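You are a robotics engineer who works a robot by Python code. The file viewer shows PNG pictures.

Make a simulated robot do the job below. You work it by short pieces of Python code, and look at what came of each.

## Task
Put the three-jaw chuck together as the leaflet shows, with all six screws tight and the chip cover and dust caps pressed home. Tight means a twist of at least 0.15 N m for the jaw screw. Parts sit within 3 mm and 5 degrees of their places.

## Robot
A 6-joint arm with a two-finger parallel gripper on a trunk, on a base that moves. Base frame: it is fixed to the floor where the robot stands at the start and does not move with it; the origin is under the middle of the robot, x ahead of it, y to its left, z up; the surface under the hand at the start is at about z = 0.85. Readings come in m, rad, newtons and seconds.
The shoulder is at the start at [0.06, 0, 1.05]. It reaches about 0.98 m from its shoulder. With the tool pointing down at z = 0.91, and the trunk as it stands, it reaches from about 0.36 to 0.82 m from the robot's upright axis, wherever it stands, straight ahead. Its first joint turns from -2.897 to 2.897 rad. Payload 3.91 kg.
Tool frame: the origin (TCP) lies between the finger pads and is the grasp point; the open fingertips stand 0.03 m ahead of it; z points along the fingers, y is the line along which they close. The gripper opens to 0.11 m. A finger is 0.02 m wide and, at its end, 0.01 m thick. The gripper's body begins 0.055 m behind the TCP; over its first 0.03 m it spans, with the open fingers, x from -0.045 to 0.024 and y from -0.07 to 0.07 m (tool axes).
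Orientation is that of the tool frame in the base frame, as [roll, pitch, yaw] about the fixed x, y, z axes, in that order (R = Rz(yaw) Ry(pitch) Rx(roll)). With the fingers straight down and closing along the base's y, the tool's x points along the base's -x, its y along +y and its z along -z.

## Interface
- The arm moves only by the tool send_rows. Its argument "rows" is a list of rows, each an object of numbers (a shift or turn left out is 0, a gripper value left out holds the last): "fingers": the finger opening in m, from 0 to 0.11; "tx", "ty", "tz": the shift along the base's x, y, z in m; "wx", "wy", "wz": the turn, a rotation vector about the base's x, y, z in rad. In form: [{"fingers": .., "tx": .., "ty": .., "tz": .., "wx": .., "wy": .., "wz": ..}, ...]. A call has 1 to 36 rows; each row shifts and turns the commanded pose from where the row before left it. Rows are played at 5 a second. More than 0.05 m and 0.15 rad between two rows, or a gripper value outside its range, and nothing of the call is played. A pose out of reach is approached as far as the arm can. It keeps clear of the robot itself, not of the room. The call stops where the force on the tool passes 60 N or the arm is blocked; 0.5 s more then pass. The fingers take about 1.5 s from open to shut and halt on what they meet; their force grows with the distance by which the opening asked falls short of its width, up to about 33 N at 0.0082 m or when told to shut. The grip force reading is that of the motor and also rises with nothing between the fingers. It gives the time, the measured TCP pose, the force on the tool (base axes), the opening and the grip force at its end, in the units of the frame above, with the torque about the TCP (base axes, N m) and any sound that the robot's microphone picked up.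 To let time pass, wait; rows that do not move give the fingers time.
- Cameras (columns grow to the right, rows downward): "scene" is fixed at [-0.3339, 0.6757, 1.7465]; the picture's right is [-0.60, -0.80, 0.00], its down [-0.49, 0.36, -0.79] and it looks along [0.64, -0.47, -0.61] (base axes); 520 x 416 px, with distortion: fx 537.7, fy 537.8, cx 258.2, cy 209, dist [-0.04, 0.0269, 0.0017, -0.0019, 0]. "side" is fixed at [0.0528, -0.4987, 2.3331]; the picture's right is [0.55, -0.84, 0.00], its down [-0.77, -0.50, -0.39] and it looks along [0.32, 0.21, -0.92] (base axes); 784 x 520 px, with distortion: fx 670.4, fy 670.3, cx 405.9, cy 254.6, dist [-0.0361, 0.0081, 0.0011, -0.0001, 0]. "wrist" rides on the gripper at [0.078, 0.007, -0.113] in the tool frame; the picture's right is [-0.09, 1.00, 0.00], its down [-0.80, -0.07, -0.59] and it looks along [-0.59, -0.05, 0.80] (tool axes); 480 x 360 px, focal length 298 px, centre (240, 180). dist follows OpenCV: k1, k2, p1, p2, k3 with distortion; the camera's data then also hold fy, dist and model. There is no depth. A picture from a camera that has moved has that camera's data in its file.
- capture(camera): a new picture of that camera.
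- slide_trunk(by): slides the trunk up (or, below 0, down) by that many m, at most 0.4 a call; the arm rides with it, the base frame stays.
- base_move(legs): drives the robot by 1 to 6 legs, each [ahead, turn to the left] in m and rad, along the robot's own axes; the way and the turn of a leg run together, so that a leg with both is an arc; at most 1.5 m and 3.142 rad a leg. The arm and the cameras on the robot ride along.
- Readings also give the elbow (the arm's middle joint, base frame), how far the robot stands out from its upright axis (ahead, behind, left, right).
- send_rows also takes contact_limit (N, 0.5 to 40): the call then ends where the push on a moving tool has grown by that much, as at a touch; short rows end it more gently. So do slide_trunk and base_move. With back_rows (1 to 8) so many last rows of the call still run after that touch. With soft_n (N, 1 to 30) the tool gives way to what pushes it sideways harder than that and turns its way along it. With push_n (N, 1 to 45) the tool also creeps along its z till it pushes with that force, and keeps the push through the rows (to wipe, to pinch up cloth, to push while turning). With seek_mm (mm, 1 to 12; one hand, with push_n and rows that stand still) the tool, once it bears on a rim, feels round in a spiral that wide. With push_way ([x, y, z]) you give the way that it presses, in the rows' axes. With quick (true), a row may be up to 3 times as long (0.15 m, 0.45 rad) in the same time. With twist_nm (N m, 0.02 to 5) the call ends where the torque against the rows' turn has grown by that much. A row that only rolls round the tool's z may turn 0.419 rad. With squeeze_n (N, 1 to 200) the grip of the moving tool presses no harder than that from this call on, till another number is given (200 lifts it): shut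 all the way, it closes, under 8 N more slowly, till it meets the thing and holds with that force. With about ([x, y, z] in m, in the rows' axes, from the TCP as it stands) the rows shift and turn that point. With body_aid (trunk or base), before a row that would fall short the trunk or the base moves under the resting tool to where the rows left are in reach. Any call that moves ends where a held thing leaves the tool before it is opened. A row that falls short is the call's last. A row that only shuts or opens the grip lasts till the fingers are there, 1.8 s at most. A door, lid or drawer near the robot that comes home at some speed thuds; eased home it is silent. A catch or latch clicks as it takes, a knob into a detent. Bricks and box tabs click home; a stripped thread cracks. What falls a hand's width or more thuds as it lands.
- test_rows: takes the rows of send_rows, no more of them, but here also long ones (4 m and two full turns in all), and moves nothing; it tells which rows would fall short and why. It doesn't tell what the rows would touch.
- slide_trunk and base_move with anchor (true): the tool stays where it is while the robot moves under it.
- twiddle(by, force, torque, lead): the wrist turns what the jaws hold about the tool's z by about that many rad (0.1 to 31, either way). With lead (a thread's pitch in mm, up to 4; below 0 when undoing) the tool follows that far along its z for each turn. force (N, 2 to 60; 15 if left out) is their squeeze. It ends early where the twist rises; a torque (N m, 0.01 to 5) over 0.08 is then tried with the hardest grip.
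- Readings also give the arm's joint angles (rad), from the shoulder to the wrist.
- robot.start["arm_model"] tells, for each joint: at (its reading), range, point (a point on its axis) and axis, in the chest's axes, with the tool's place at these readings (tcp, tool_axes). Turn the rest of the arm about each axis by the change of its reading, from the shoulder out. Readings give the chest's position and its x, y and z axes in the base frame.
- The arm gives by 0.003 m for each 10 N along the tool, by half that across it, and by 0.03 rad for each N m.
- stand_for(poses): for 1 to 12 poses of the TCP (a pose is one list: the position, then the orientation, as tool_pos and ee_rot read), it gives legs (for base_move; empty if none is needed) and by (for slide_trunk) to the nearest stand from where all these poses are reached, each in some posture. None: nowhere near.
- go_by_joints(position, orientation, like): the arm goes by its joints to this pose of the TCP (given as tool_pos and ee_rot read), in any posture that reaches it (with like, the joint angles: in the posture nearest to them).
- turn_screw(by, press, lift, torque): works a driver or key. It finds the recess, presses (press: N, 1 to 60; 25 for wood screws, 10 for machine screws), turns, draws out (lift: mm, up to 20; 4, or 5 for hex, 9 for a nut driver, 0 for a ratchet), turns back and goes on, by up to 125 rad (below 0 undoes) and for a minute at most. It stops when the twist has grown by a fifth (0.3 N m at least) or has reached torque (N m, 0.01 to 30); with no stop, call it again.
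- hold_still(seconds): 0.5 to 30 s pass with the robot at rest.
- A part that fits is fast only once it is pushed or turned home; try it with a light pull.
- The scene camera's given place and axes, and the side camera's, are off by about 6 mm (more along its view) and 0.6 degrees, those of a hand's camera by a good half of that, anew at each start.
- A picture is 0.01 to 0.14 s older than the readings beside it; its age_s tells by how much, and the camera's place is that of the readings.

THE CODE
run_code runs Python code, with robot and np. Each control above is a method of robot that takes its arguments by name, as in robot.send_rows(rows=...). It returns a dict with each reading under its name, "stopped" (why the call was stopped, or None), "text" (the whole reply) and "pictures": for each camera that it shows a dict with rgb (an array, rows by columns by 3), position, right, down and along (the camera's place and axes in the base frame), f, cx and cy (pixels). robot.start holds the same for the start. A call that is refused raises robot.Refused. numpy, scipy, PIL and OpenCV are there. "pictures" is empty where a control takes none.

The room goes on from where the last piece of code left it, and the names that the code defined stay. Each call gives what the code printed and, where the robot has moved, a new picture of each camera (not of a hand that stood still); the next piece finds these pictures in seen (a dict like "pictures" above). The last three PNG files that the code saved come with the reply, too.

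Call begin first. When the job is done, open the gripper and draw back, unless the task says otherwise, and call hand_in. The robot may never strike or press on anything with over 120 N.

Request:
begin()

```text
The code runs in /workdir/runs/start0.
t: 0.0
tool_pos: [0.4151, 0.1113, 1.1518]
ee_rot: [-3.141, -0.001, -3.141]
contact_force: [0.2, 0.7, 0.7]
wrist_torque: [0.01, 0.0, 0.02]
gripper_width: 0.1099
grasp_force: 0.1
joint angles: [-0.3, -0.065, 0.0, 1.993, 0.0, 1.213, 0.3]
elbow: [0.0723, 0.0029, 1.4518]
trunk travel left (down, up): [-0.475, 0.135]
robot x, y, heading: [-0.0011, 0.0012, 0.0]
stands out: [0.464, 0.26, 0.263, 0.263]
chest position: [0.0005, 0.0003, 1.0494]
chest axes: [[1.0, 0.0, 0.0], [0.0, 1.0, 0.0], [0.0, 0.0, 1.0]]
at 0 s; pictures: scene, wrist, side
```

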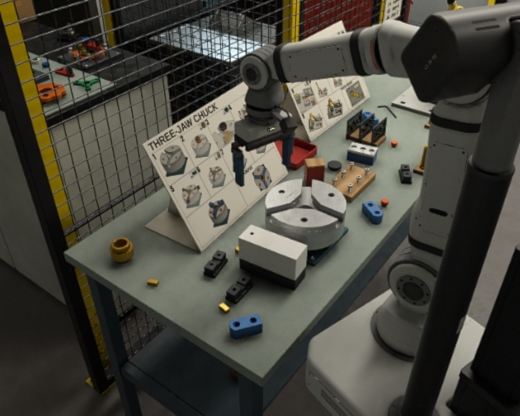

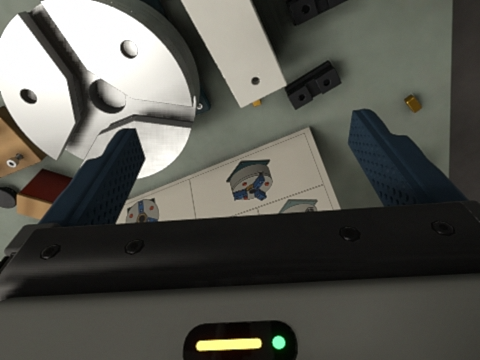

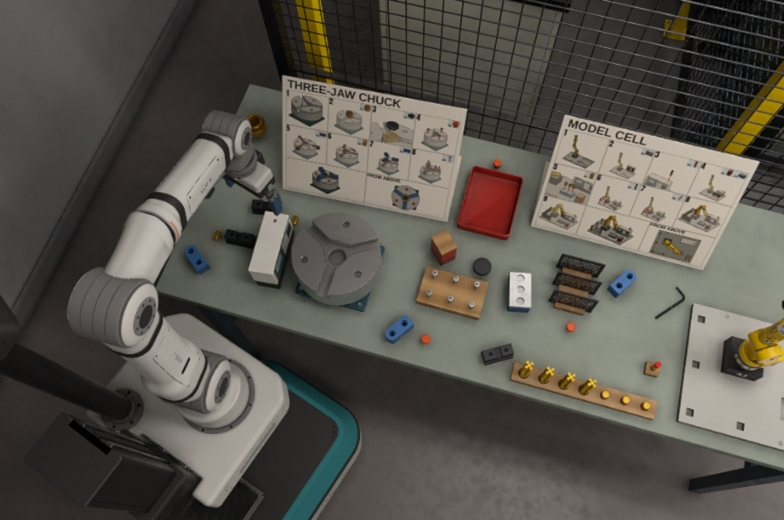

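```python
import numpy as np, cv2, os, time
from PIL import Image
print(os.getcwd())
s=robot.start
print(s.keys())
print(s['arm_model'])
for k,p in s['pictures'].items():
    print(k,{a:b for a,b in p.items() if a!='rgb'})
def save(img,name,scale=1,crop=None):
    if crop is not None:
        x0,y0,x1,y1=crop; img=img[y0:y1,x0:x1]
    if scale!=1: img=cv2.resize(img,None,fx=scale,fy=scale,interpolation=cv2.INTER_CUBIC)
    Image.fromarray(img).save(name)
save(s['pictures']['side']['rgb'],'a.png',4,(170,60,530,380))
save(s['pictures']['side']['rgb'],'b.png',4,(460,100,784,450))
save(s['pictures']['scene']['rgb'],'c.png',4,(90,60,440,360))
```

```text
/workdir/runs/start0
dict_keys(['stopped', 'text', 't', 'tool_pos', 'ee_rot', 'contact_force', 'wrist_torque', 'gripper_width', 'grasp_force', 'joint angles', 'elbow', 'trunk travel left (down, up)', 'robot x, y, heading', 'stands out', 'chest position', 'chest axes', 'pictures', 'arm_model'])
{'at': [-0.30072, -0.0644, 0.0, 1.99386, 0.0, 1.21231, 0.30072], 'range': [[-2.86234, 2.86234], [-1.46608, 2.05949], [0.0, 0.0], [0.03491, 2.56563], [-2.86234, 2.86234], [-2.00713, 2.00713], [-3.00197, 3.00197]], 'point': [[0.06, 0.0, -0.1598], [0.06, 0.0, 0.0002], [0.0526, -0.0023, 0.1199], [0.0714, 0.0035, 0.4018], [0.1899, 0.0403, 0.3956], [0.415, 0.1101, 0.3073], [0.415, 0.11, 0.2373]], 'axis': [[0.0, 0.0, -1.0], [-0.2962, 0.9551, 0.0], [0.0, 0.0, 0.0], [-0.2962, 0.9551, 0.0], [0.8944, 0.2774, -0.3509], [-0.2962, 0.9551, 0.0], [0.0, 0.0, -1.0]], 'slides': [False, False, False, False, False, False, False], 'tcp': [0.415, 0.11, 0.1023], 'tool_axes': [[-1.0, -0.0001, 0.0], [-0.0001, 1.0, 0.0], [0.0, 0.0, -1.0]]}
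scene {'position': array([-0.3339,  0.6757,  1.7465]), 'right': array([-0.5971, -0.8022,  0.    ]), 'down': array([-0.4876,  0.363 , -0.794 ]), 'along': array([ 0.637 , -0.4741, -0.6079]), 'f': 537.7, 'cx': 258.2, 'cy': 209.0, 'fy': 537.8, 'dist': array([-0.04  ,  0.0269,  0.0017, -0.0019,  0.    ]), 'model': 'radial', 'age_s': 0.094}
wrist {'position': array([0.3372, 0.1174, 1.2646]), 'right': array([8.850e-02, 9.961e-01, 6.000e-04]), 'down': array([ 0.8018, -0.0716,  0.5933]), 'along': array([ 0.591 , -0.0521, -0.805 ]), 'f': 298.4, 'cx': 240.0, 'cy': 180.0, 'age_s': 0.024}
side {'position': array([ 0.0528, -0.4987,  2.3331]), 'right': array([ 0.5478, -0.8366,  0.    ]), 'down': array([-0.771 , -0.5048, -0.3883]), 'along': array([ 0.3249,  0.2127, -0.9215]), 'f': 670.4, 'cx': 405.9, 'cy': 254.6, 'fy': 670.3, 'dist': array([-0.0361,  0.0081,  0.0011, -0.0001,  0.    ]), 'model': 'radial', 'age_s': 0.076}
at 0 s; pictures: a.png, b.png, c.png
```

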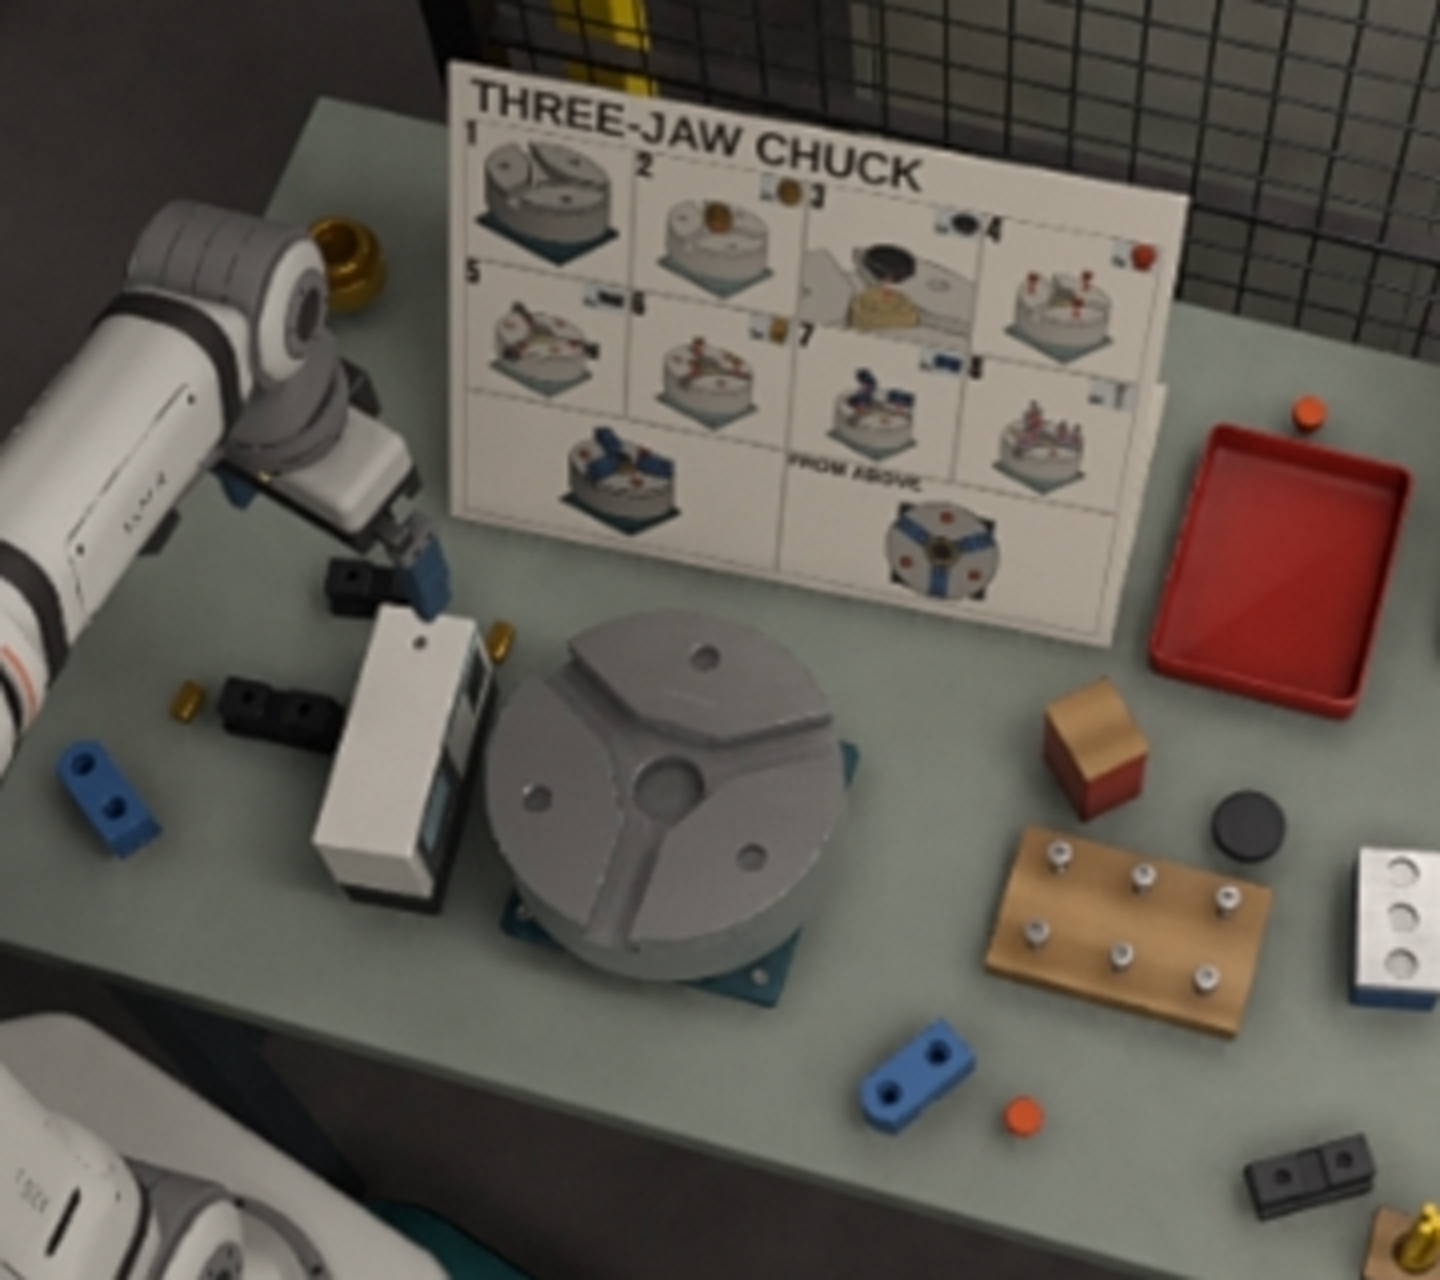

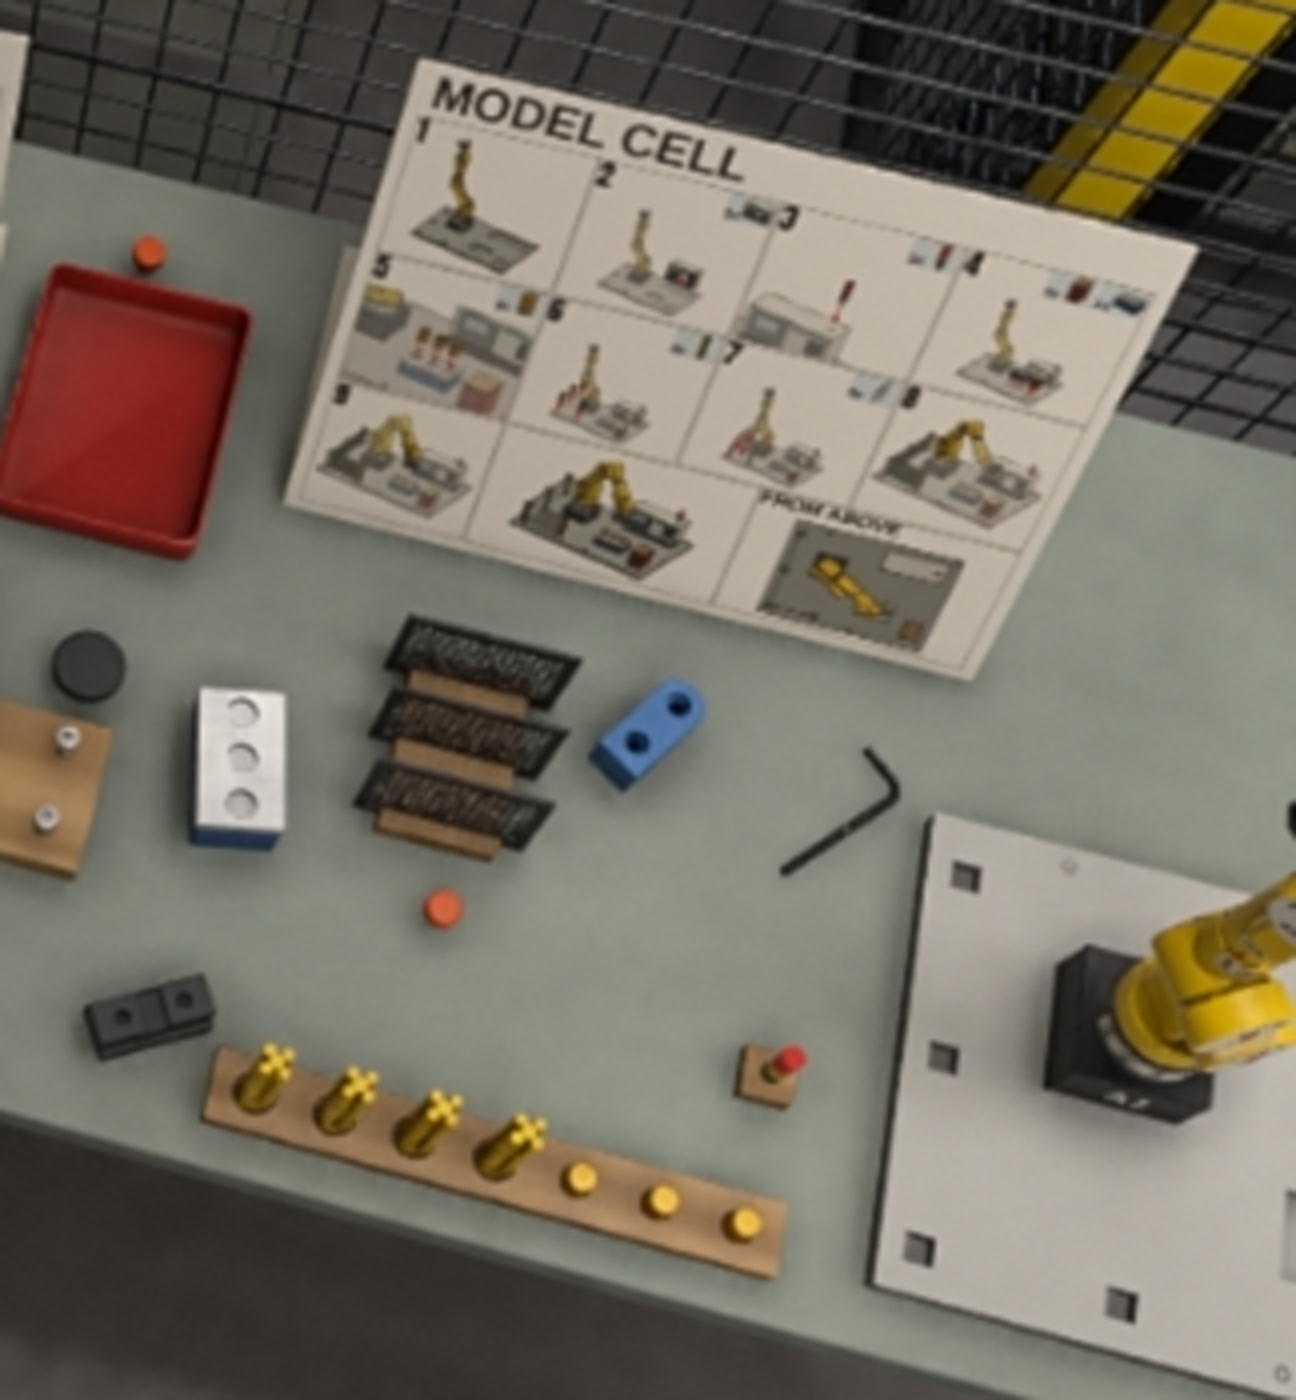

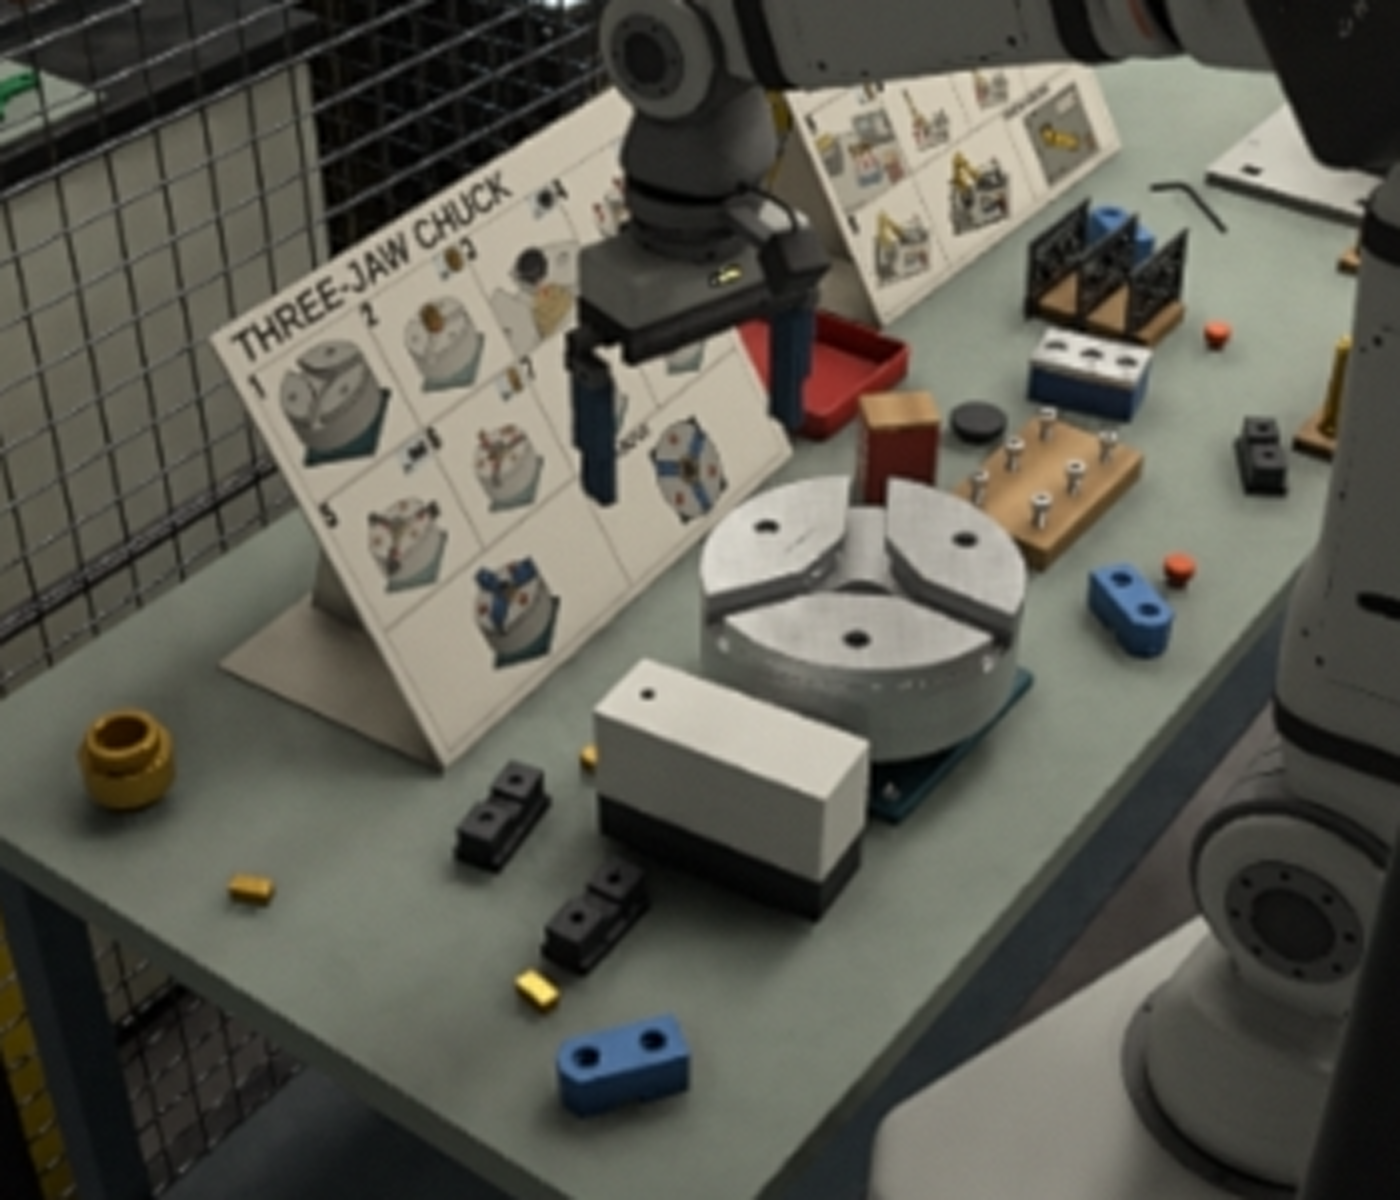

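```python
from scipy.spatial.transform import Rotation as Rot
np.set_printoptions(precision=4,suppress=True,linewidth=160)
def camR(c): 
    M=np.array([c['right'],c['down'],c['along']]).T
    u,_,vt=np.linalg.svd(M); return u@vt
def ray(c,u,v):
    fy=c.get('fy',c['f'])
    if 'dist' in c:
        K=np.array([[c['f'],0,c['cx']],[0,fy,c['cy']],[0,0,1.]])
        x,y=cv2.undistortPoints(np.array([[[u,v]]],float),K,np.array(c['dist']))[0,0]
    else: x,y=(u-c['cx'])/c['f'],(v-c['cy'])/fy
    d=camR(c)@np.array([x,y,1.]); return np.array(c['position']),d/np.linalg.norm(d)
def onz(c,u,v,z):
    o,d=ray(c,u,v); return o+d*(z-o[2])/d[2]
def proj(c,P):
    P=np.atleast_2d(P); q=(P-np.array(c['position']))@camR(c)
    fy=c.get('fy',c['f'])
    if 'dist' in c:
        K=np.array([[c['f'],0,c['cx']],[0,fy,c['cy']],[0,0,1.]])
        return cv2.projectPoints(q,np.zeros(3),np.zeros(3),K,np.array(c['dist']))[0][:,0]
    return np.c_[q[:,0]/q[:,2]*c['f']+c['cx'],q[:,1]/q[:,2]*fy+c['cy']]
def tri(obs):
    A=np.zeros((3,3));b=np.zeros(3);rs=[]
    for c,u,v in obs:
        o,d=ray(c,u,v);M=np.eye(3)-np.outer(d,d);A+=M;b+=M@o;rs.append((o,M))
    P=np.linalg.solve(A,b); return P,[float(np.linalg.norm(M@(P-o))) for o,M in rs]
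S0=s['pictures']['side'];C0=s['pictures']['scene'];W0=s['pictures']['wrist']
A=lambda x,y:(170+(x+.5)/4-.5,60+(y+.5)/4-.5)
B=lambda x,y:(460+(x+.5)/4-.5,100+(y+.5)/4-.5)
Cc=lambda x,y:(90+(x+.5)/4-.5,60+(y+.5)/4-.5)
for n,a,c in [('hole1',A(706,657),Cc(766,526)),('hole2',A(538,797),Cc(856,638)),('hole3',A(752,856),Cc(965,540)),('leaf TL',A(449,62),Cc(211,335)),('leaf BL',A(451,515),Cc(444,768)),('leaf BR',A(1110,645),Cc(792,455)),('box',A(420,642),Cc(647,694)),('cap',A(1023,1116),Cc(1179,565)),('bush',A(338,238),Cc(122,730)),('cover',A(1249,823),Cc(978,415)),('key',B(783,873),Cc(1225,230))]:
    print(n,*tri([(S0,*a),(C0,*c)]))
for n,a,z in [('jaw1',A(105,790),.875),('jaw2',A(915,1072),.875),('jaw3',B(655,725),.875),('mj1',A(280,705),.87),('mj2',A(370,585),.87),('mj3',A(1312,1170),.87),('key1',A(187,700),.855),('key2',A(500,642),.855),('cap2',A(1309,412),.865),('cap3',B(443,908),.865),('screws',A(1130,915),.88),('edge1',A(0,945),.85),('edge2',B(0,1110),.85),('edge3',B(900,1370),.85),('corner',A(320,97),.85),('hexbend',B(897,795),.85),('hexshort',B(867,748),.85)]:
    print(n,onz(S0,*a,z))
print(onz(C0,*Cc(250,888),.855))
```

```text
hole1 [ 0.5223 -0.0291  0.9585] [0.0044727200428966805, 0.004472720042896748]
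hole2 [ 0.4011 -0.0005  0.9588] [0.0042076790827038375, 0.004207679082703895]
hole3 [ 0.4368 -0.12    0.9582] [0.004936368123123944, 0.004936368123124018]
leaf TL [0.6912 0.2492 1.1156] [0.0033813502586857573, 0.0033813502586857703]
leaf BL [0.5525 0.1978 0.8532] [0.0036459051587118133, 0.003645905158711814]
leaf BR [ 0.6984 -0.1961  0.8533] [0.006536426083091332, 0.0065364260830913755]
box [0.4455 0.119  0.9454] [0.0035592744970604044, 0.0035592744970603307]
cap [ 0.4169 -0.312   0.8658] [0.0054979699680838545, 0.005497969968083993]
bush [0.6572 0.359  0.8959] [0.004747816775100507, 0.004747816775100174]
cover [ 0.638  -0.3285  0.8691] [0.006116481472761157, 0.006116481472761278]
key [ 0.7488 -0.7302  0.8551] [0.008495008013542249, 0.008495008013542377]
jaw1 [0.2895 0.2499 0.875 ]
jaw2 [ 0.4079 -0.2459  0.875 ]
jaw3 [ 0.7891 -0.6225  0.875 ]
mj1 [0.3908 0.1999 0.87  ]
mj2 [0.4842 0.2044 0.87  ]
mj3 [ 0.4831 -0.4619  0.87  ]
key1 [0.3658 0.2567 0.855 ]
key2 [0.5013 0.1206 0.855 ]
cap2 [ 0.9074 -0.2139  0.865 ]
cap3 [ 0.6268 -0.5709  0.865 ]
screws [ 0.5528 -0.2986  0.88  ]
edge1 [0.1836 0.2506 0.85  ]
edge2 [ 0.3932 -0.4191  0.85  ]
edge3 [ 0.538  -0.9019  0.85  ]
corner [0.7636 0.4717 0.85  ]
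hexbend [ 0.8404 -0.764   0.85  ]
hexshort [ 0.8578 -0.7369  0.85  ]
[0.5249 0.3432 0.855 ]
at 0 s; pictures: none, as the robot has not moved
```

```python
RD=np.diag([-1.,1,-1])
def Rz(a): return Rot.from_euler('z',a).as_matrix()
def Ry(a): return Rot.from_euler('y',a).as_matrix()
def Rx(a): return Rot.from_euler('x',a).as_matrix()
rad=np.radians;deg=np.degrees
def Rdown(yaw,tilt=0): # yaw deg; tilt deg: fingers lean away from the camera side
    return Rz(rad(yaw))@Ry(-rad(tilt))@RD
last=dict(s)
def upd(r):
    global last
    if 'tool_pos' in r: last=r
    return r
def pose(r=None):
    r=r or last
    return np.array(r['tool_pos'],float),Rot.from_euler('xyz',r['ee_rot']).as_matrix()
def mkrows(dp,w,step=0.04,astep=0.12,fingers=None,n=None):
    if n is None: n=int(max(1,np.ceil(np.linalg.norm(dp)/step),np.ceil(np.linalg.norm(w)/astep)))
    row=dict(tx=dp[0]/n,ty=dp[1]/n,tz=dp[2]/n,wx=w[0]/n,wy=w[1]/n,wz=w[2]/n)
    row={k:float(v) for k,v in row.items()}
    if fingers is not None: row['fingers']=float(fingers)
    return [dict(row) for _ in range(n)]
def brief(r):
    p,R=pose(r)
    print('t',r.get('t'),'p',p,'rot',np.array(r['ee_rot']),'F',r['contact_force'],'T',r['wrist_torque'],'w',r['gripper_width'],'g',r['grasp_force'],'stop:',r['stopped'])
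def delta(p,R):
    p0,R0=pose()
    dp=np.array(p,float)-p0
    w=np.zeros(3) if R is None else Rot.from_matrix(R@R0.T).as_rotvec()
    return dp,w
def test(p,R):
    dp,w=delta(p,R); r=robot.test_rows(rows=mkrows(dp,w,n=10)); return r['text']
Cpos=np.array([0.078,0.007,-0.113])
lb=np.array([0.5525,0.1978,0.8532]);lu=np.array([0.146,-0.394,0]);lu/=np.linalg.norm(lu);lv=np.array([0.6912,0.2492,1.1156])-lb;lv/=np.linalg.norm(lv)
ln=np.cross(lu,lv);print(ln)
def leafpose(u,v,d,tilt=38,off=20):
    R=Rdown(20,tilt); view=R@np.array([-np.sin(rad(off)),0,np.cos(rad(off))])
    cam=lb+lu*u+lv*v-view*d
    return cam-R@Cpos,R
for u,v in [(0.11,0.22),(0.31,0.22),(0.11,0.13),(0.31,0.13)]:
    p,R=leafpose(u,v,0.22); print(p,(p+R@[0,0,.03]-lb)@ln, test(p,R))
```

```text
[-0.8168 -0.3027  0.4911]
[0.6422 0.1066 1.1204] 0.05781920226183603 every row is in reach
[ 0.7117 -0.0809  1.1204] 0.05781920226183596 every row is in reach
[0.6008 0.0913 1.042 ] 0.05781920226183617 every row is in reach
[ 0.6703 -0.0963  1.042 ] 0.0578192022618361 every row is in reach
at 0 s; pictures: scene, wrist, side
```

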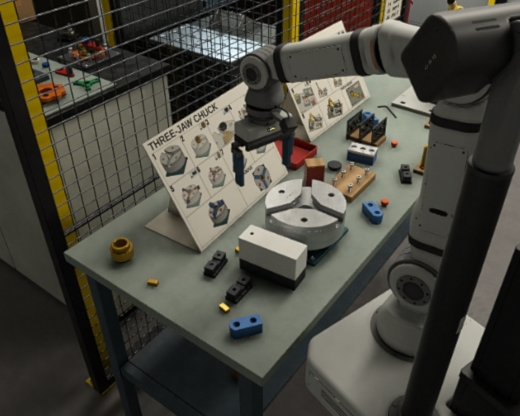

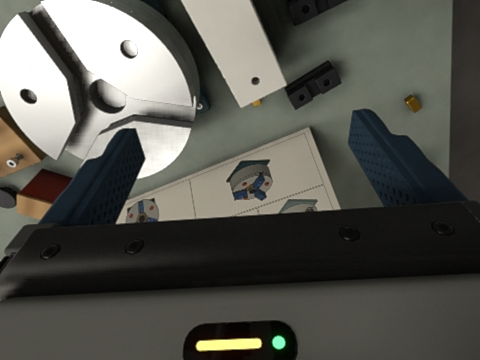

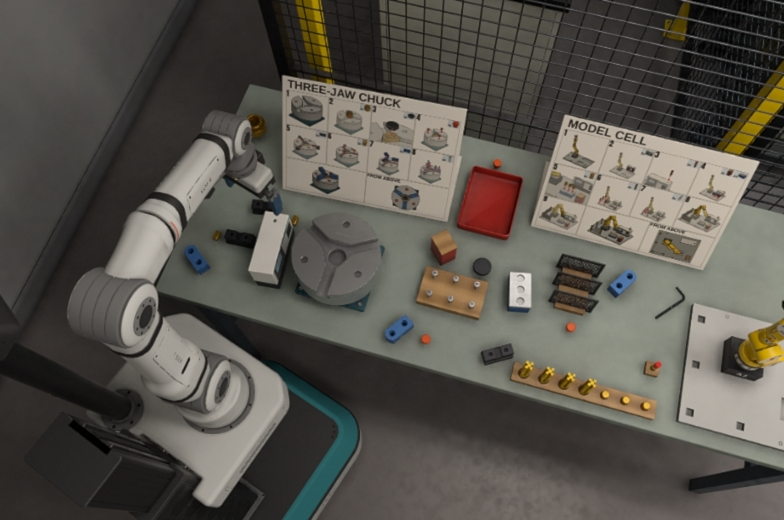

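```python
def move(p,R=None,step=0.04,astep=0.12,fingers=None,quiet=True,**kw):
    dp,w=delta(p,R)
    rows=mkrows(dp,w,step,astep,fingers)
    for i in range(0,len(rows),36):
        r=upd(robot.send_rows(rows=rows[i:i+36],**kw))
        if r['stopped']: break
    if r['stopped'] or not quiet: brief(r)
    return r
def cap(cam='wrist'):
    r=robot.capture(camera=cam); upd(r); return r['pictures'][cam]
def rectify(c,o,ax,ay,w,h,res):
    X,Y=np.meshgrid(np.arange(int(w/res))*res,np.arange(int(h/res))*res)
    P=o+X.reshape(-1,1)*ax+Y.reshape(-1,1)*ay
    uv=proj(c,P).reshape(X.shape+(2,)).astype(np.float32)
    return cv2.remap(c['rgb'],uv[...,0],uv[...,1],cv2.INTER_CUBIC)
LP={}
p,R=leafpose(0.11,0.22,0.22)
r=move(p,R,quiet=False);print(r['text']); print(r['pictures'].keys())
LP[0]=cap()
p,R=leafpose(0.31,0.22,0.22)
r=move(p,R,quiet=False);LP[1]=cap()
for i in (0,1): save(LP[i]['rgb'][::-1,::-1][130:],f'l{i}.png',3)
```

```text
t 1.9 p [0.6396 0.1042 1.1211] rot [ 3.141  0.663 -2.794] F [0.1, -0.5, 1.2] T [-0.04, -0.01, 0.0] w 0.1099 g 0.0 stop: None
t: 1.9
tool_pos: [0.6396, 0.1042, 1.1211]
ee_rot: [3.141, 0.663, -2.794]
contact_force: [0.1, -0.5, 1.2]
wrist_torque: [-0.04, -0.01, 0.0]
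gripper_width: 0.1099
grasp_force: 0.0
joint angles: [-0.133, 0.225, 0.0, 1.861, 0.328, 0.426, -0.469]
elbow: [0.1859, 0.0171, 1.4345]
joints allow a turn about the tool's z of: [3.491, -2.443]
trunk travel left (down, up): [-0.475, 0.135]
robot x, y, heading: [-0.0011, 0.0012, 0.0]
stands out: [0.687, 0.26, 0.263, 0.263]
chest position: [0.0002, 0.0005, 1.0495]
chest axes: [[1.0, 0.0, 0.0003], [0.0, 1.0, -0.0002], [-0.0003, 0.0002, 1.0]]
dict_keys([])
t 3.4 p [ 0.7119 -0.0791  1.121 ] rot [ 3.139  0.663 -2.794] F [-0.5, 0.3, 0.1] T [-0.01, 0.0, -0.01] w 0.1099 g 0.1 stop: None
at 3 s; pictures: scene, wrist, side, l0.png, l1.png
```

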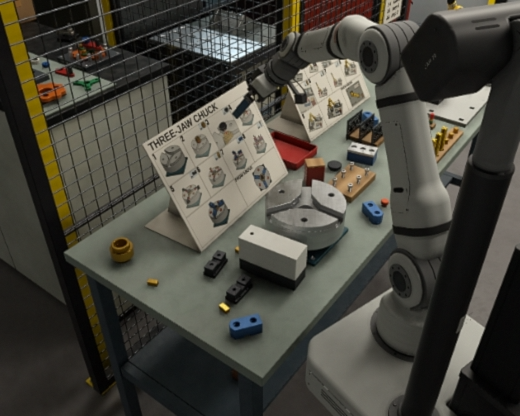

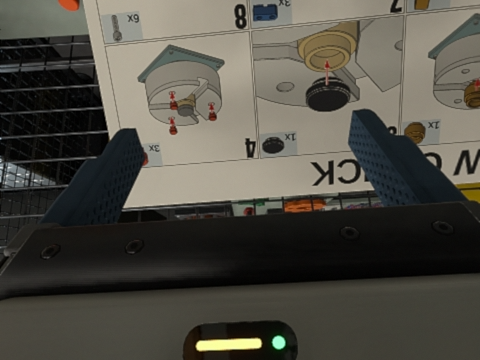

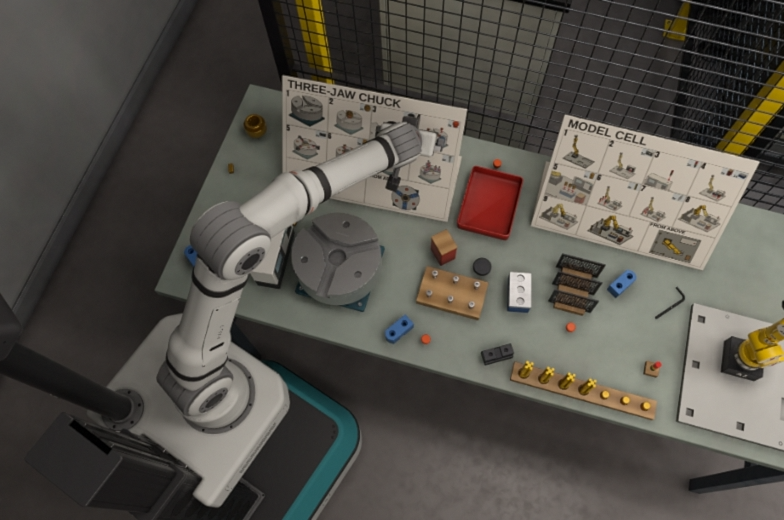

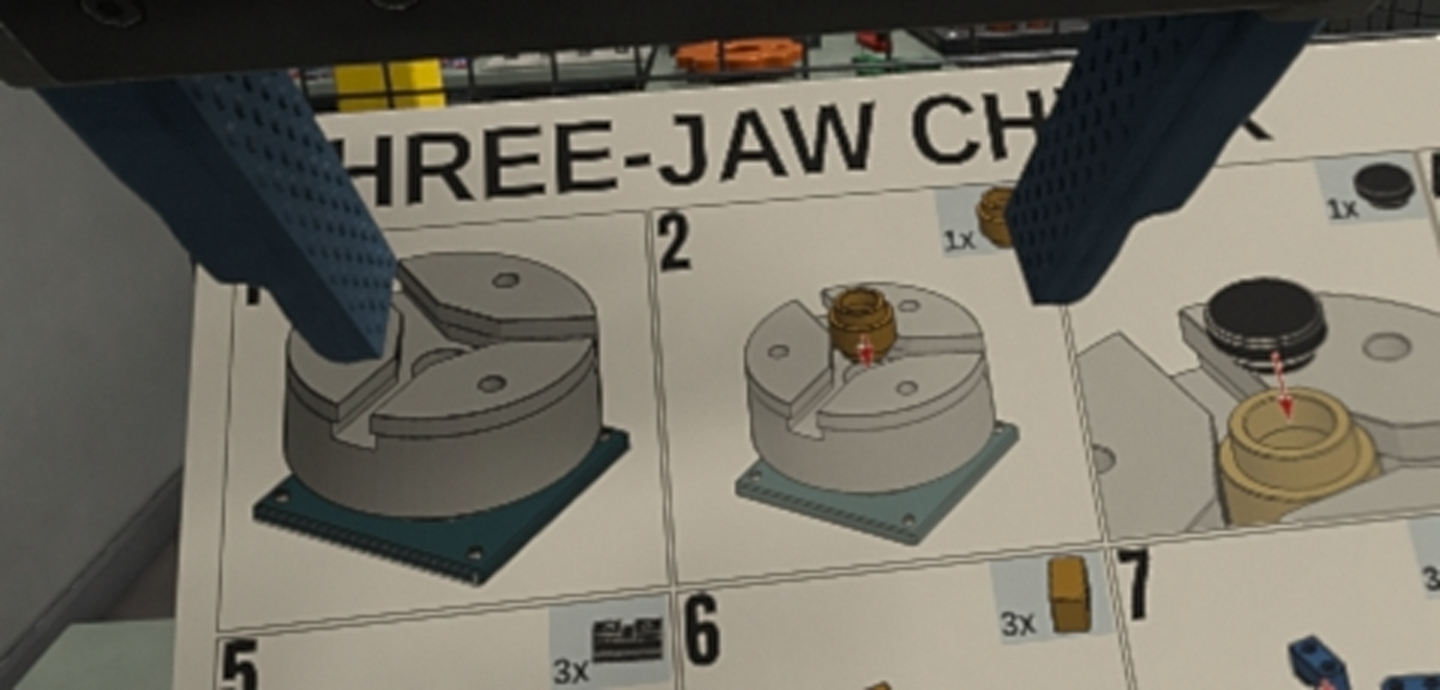

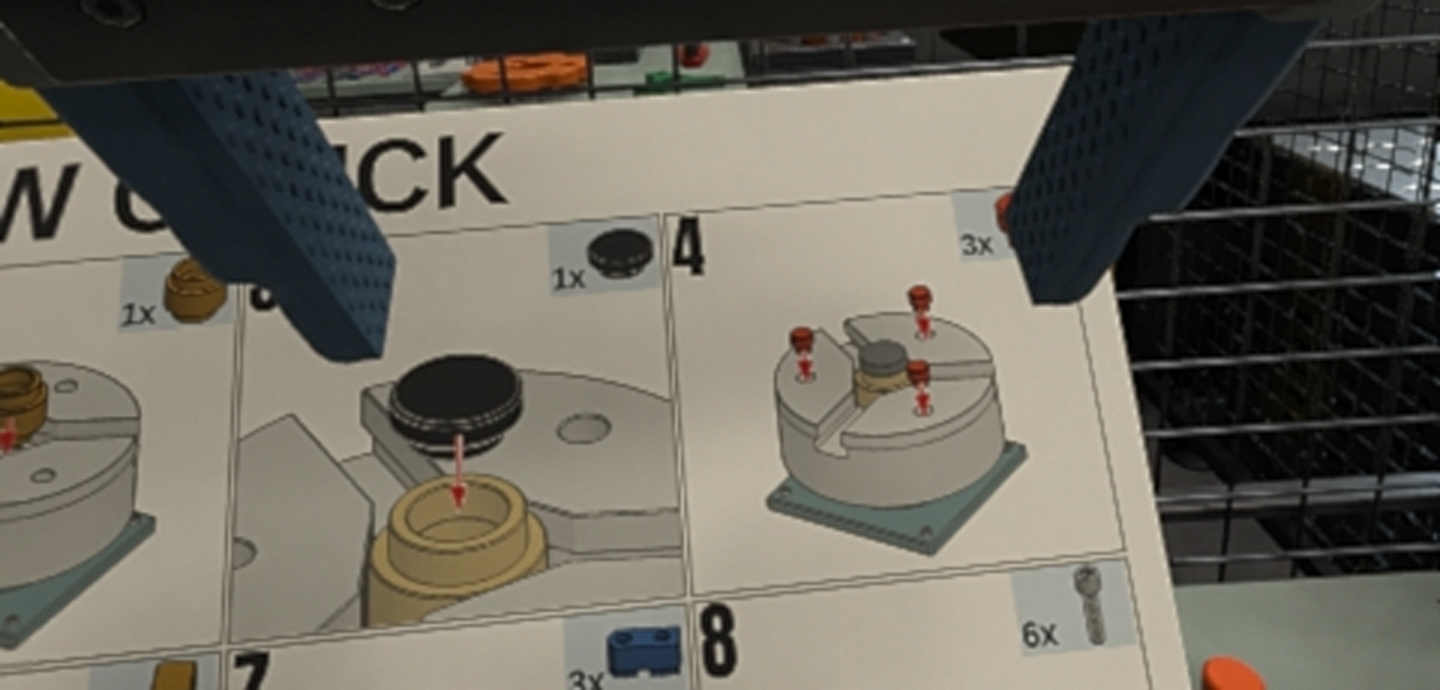

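```python
p,R=leafpose(0.31,0.135,0.205)
r=move(p,R,quiet=False);robot.hold_still(seconds=0.5);LP[2]=cap();brief(last);print(p)
p,R=leafpose(0.10,0.135,0.205)
r=move(p,R,quiet=False);robot.hold_still(seconds=0.5);LP[3]=cap();brief(last);print(p)
for i in (2,3): save(LP[i]['rgb'][::-1,::-1][170:,60:440],f'l{i}.png',4)
```

```text
t 4.5 p [ 0.685  -0.0913  1.0369] rot [ 3.139  0.666 -2.796] F [-0.3, 0.3, -0.6] T [0.0, -0.04, 0.01] w 0.1099 g 0.1 stop: None
t 4.5 p [ 0.685  -0.0913  1.0369] rot [ 3.139  0.666 -2.796] F [-0.3, 0.3, -0.6] T [0.0, -0.04, 0.01] w 0.1099 g 0.1 stop: None
[ 0.6845 -0.0911  1.0384]
t 6.7 p [0.6131 0.1046 1.0389] rot [-3.14   0.666 -2.788] F [0.4, 0.9, 0.5] T [0.0, 0.04, -0.01] w 0.1099 g 0.0 stop: None
t 6.7 p [0.6131 0.1046 1.0389] rot [-3.14   0.666 -2.788] F [0.4, 0.9, 0.5] T [0.0, 0.04, -0.01] w 0.1099 g 0.0 stop: None
[0.6116 0.1058 1.0384]
at 7 s; pictures: scene, wrist, side, l2.png, l3.png
```

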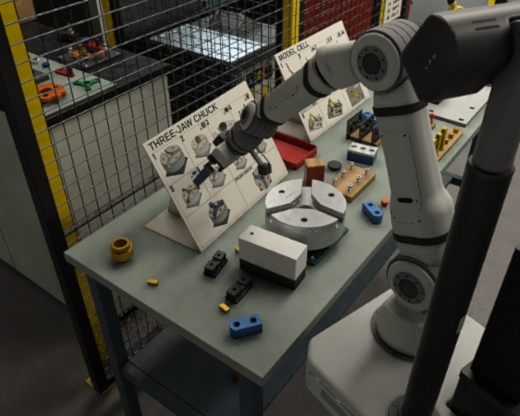

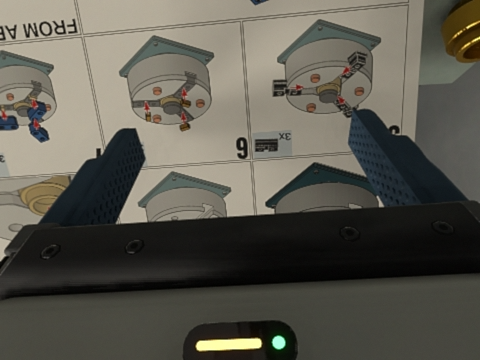

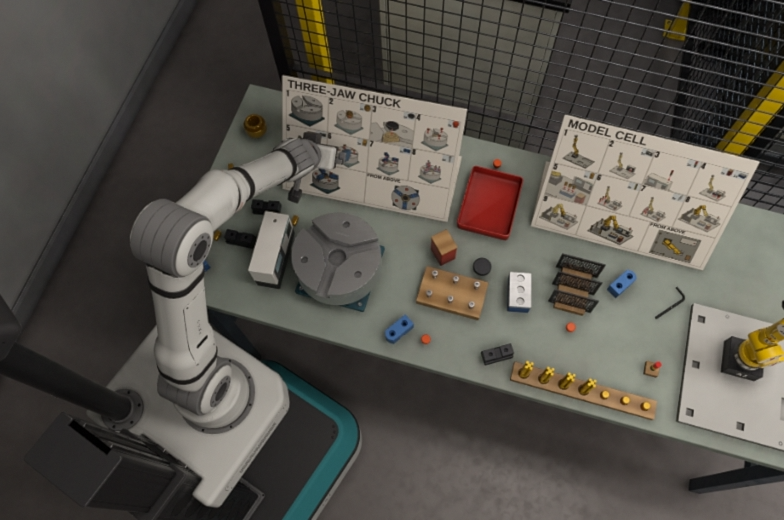

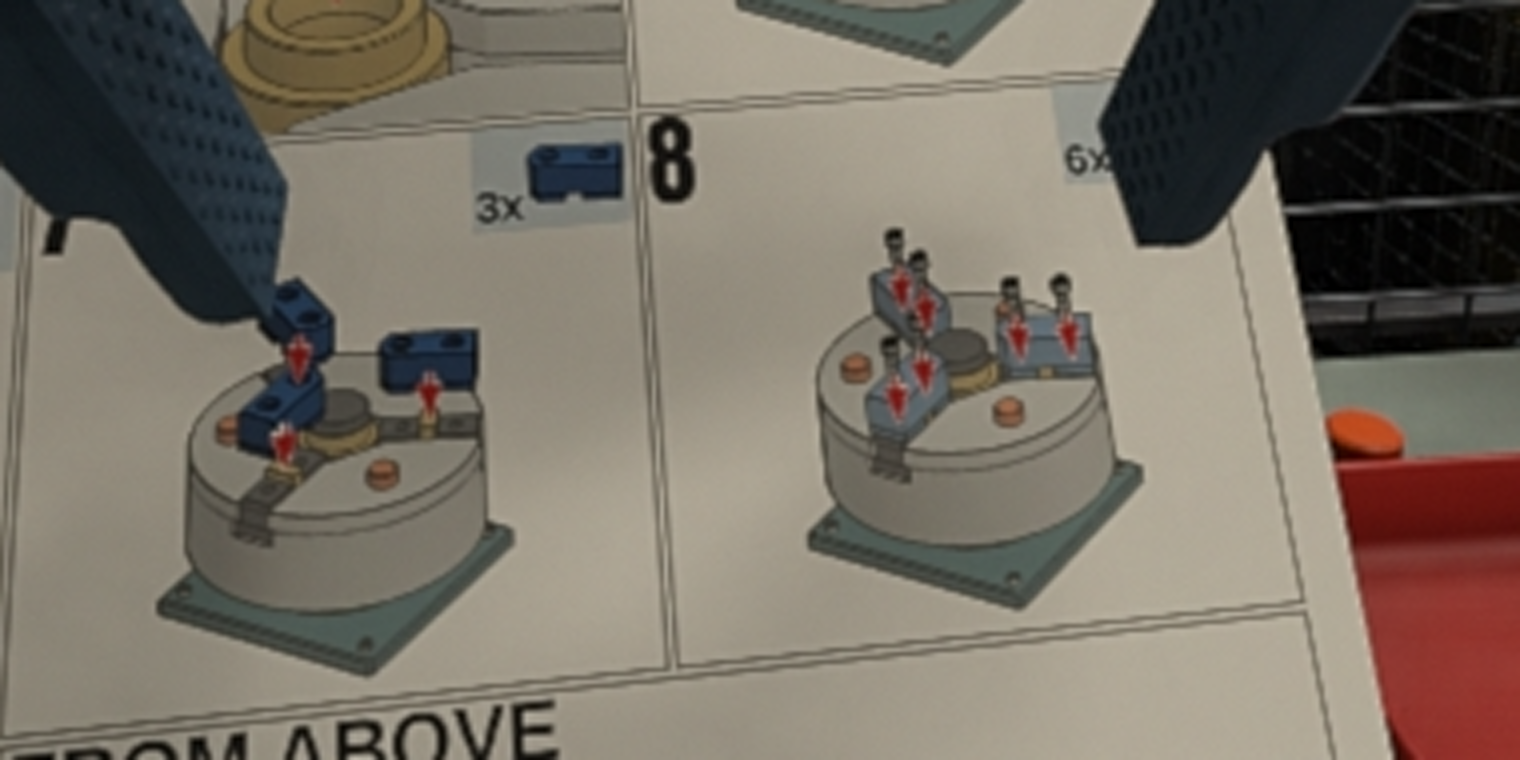

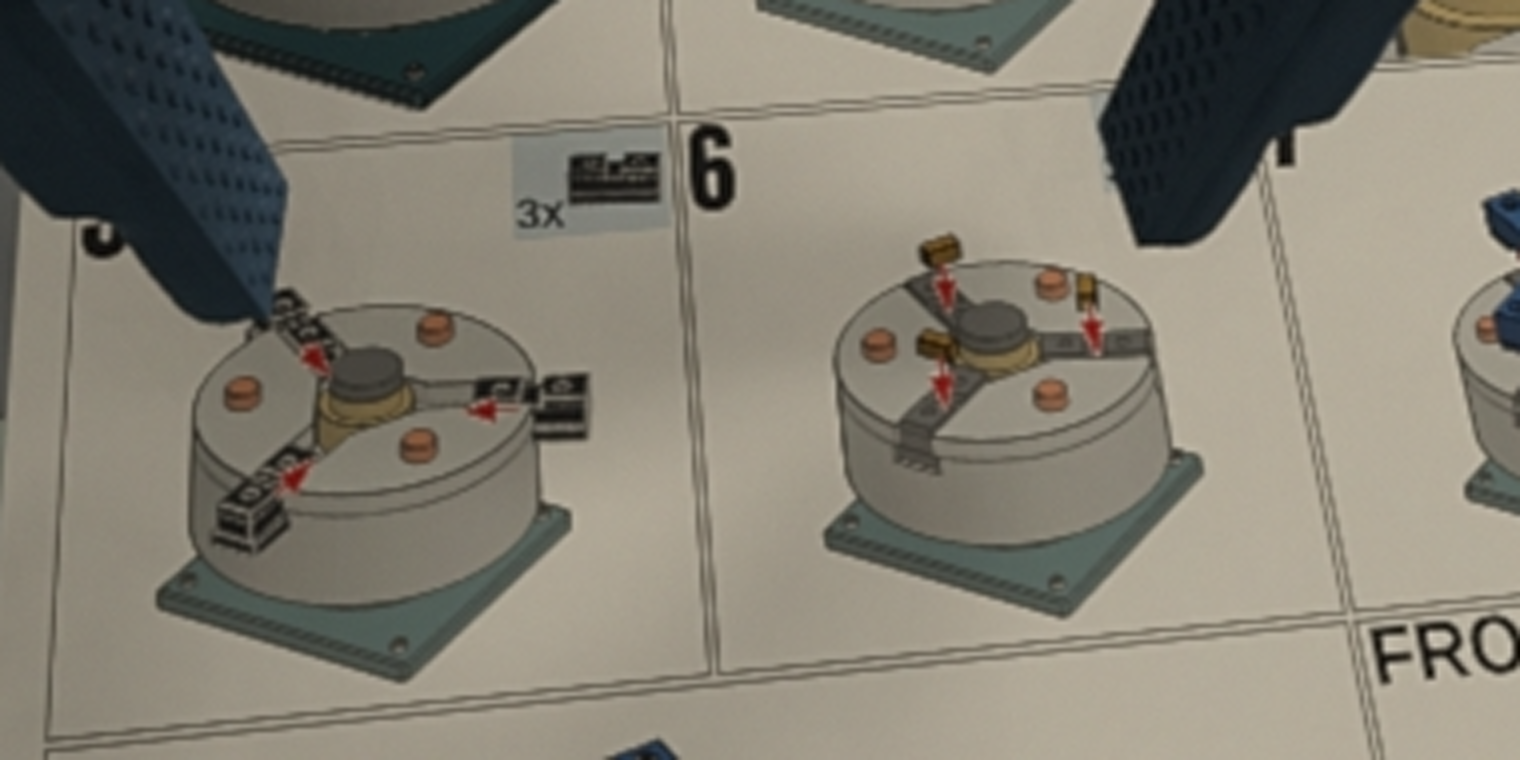

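```python
p,R=leafpose(0.105,0.055,0.215,tilt=20); print(p,(p+R@[0,0,.03]-lb)@ln,p+R@Cpos)
r=move(p,R,quiet=False);robot.hold_still(seconds=0.5);LP[4]=cap()
p,R=leafpose(0.31,0.05,0.215,tilt=20)
r=move(p,R,quiet=False);robot.hold_still(seconds=0.5);LP[5]=cap()
a=rectify(LP[4],lb+lu*0.04+lv*0.105,lu,-lv,0.14,0.105,0.00018)
b=rectify(LP[5],lb+lu*0.245+lv*0.105,lu,-lv,0.14,0.105,0.00018)
save(np.hstack([a,b]),'a.png')
```

```text
[0.592  0.0932 0.9863] 0.04195938495323084 [0.4844 0.0615 1.0658]
t 8.2 p [0.5929 0.0943 0.9863] rot [-3.141  0.346 -2.791] F [0.0, 1.8, 0.5] T [-0.02, 0.04, 0.01] w 0.1099 g 0.1 stop: None
t 10.3 p [ 0.6598 -0.1001  0.9838] rot [ 3.139  0.347 -2.791] F [0.7, 0.0, 0.3] T [-0.01, 0.0, 0.0] w 0.1099 g 0.0 stop: None
at 11 s; pictures: scene, wrist, side, a.png
```

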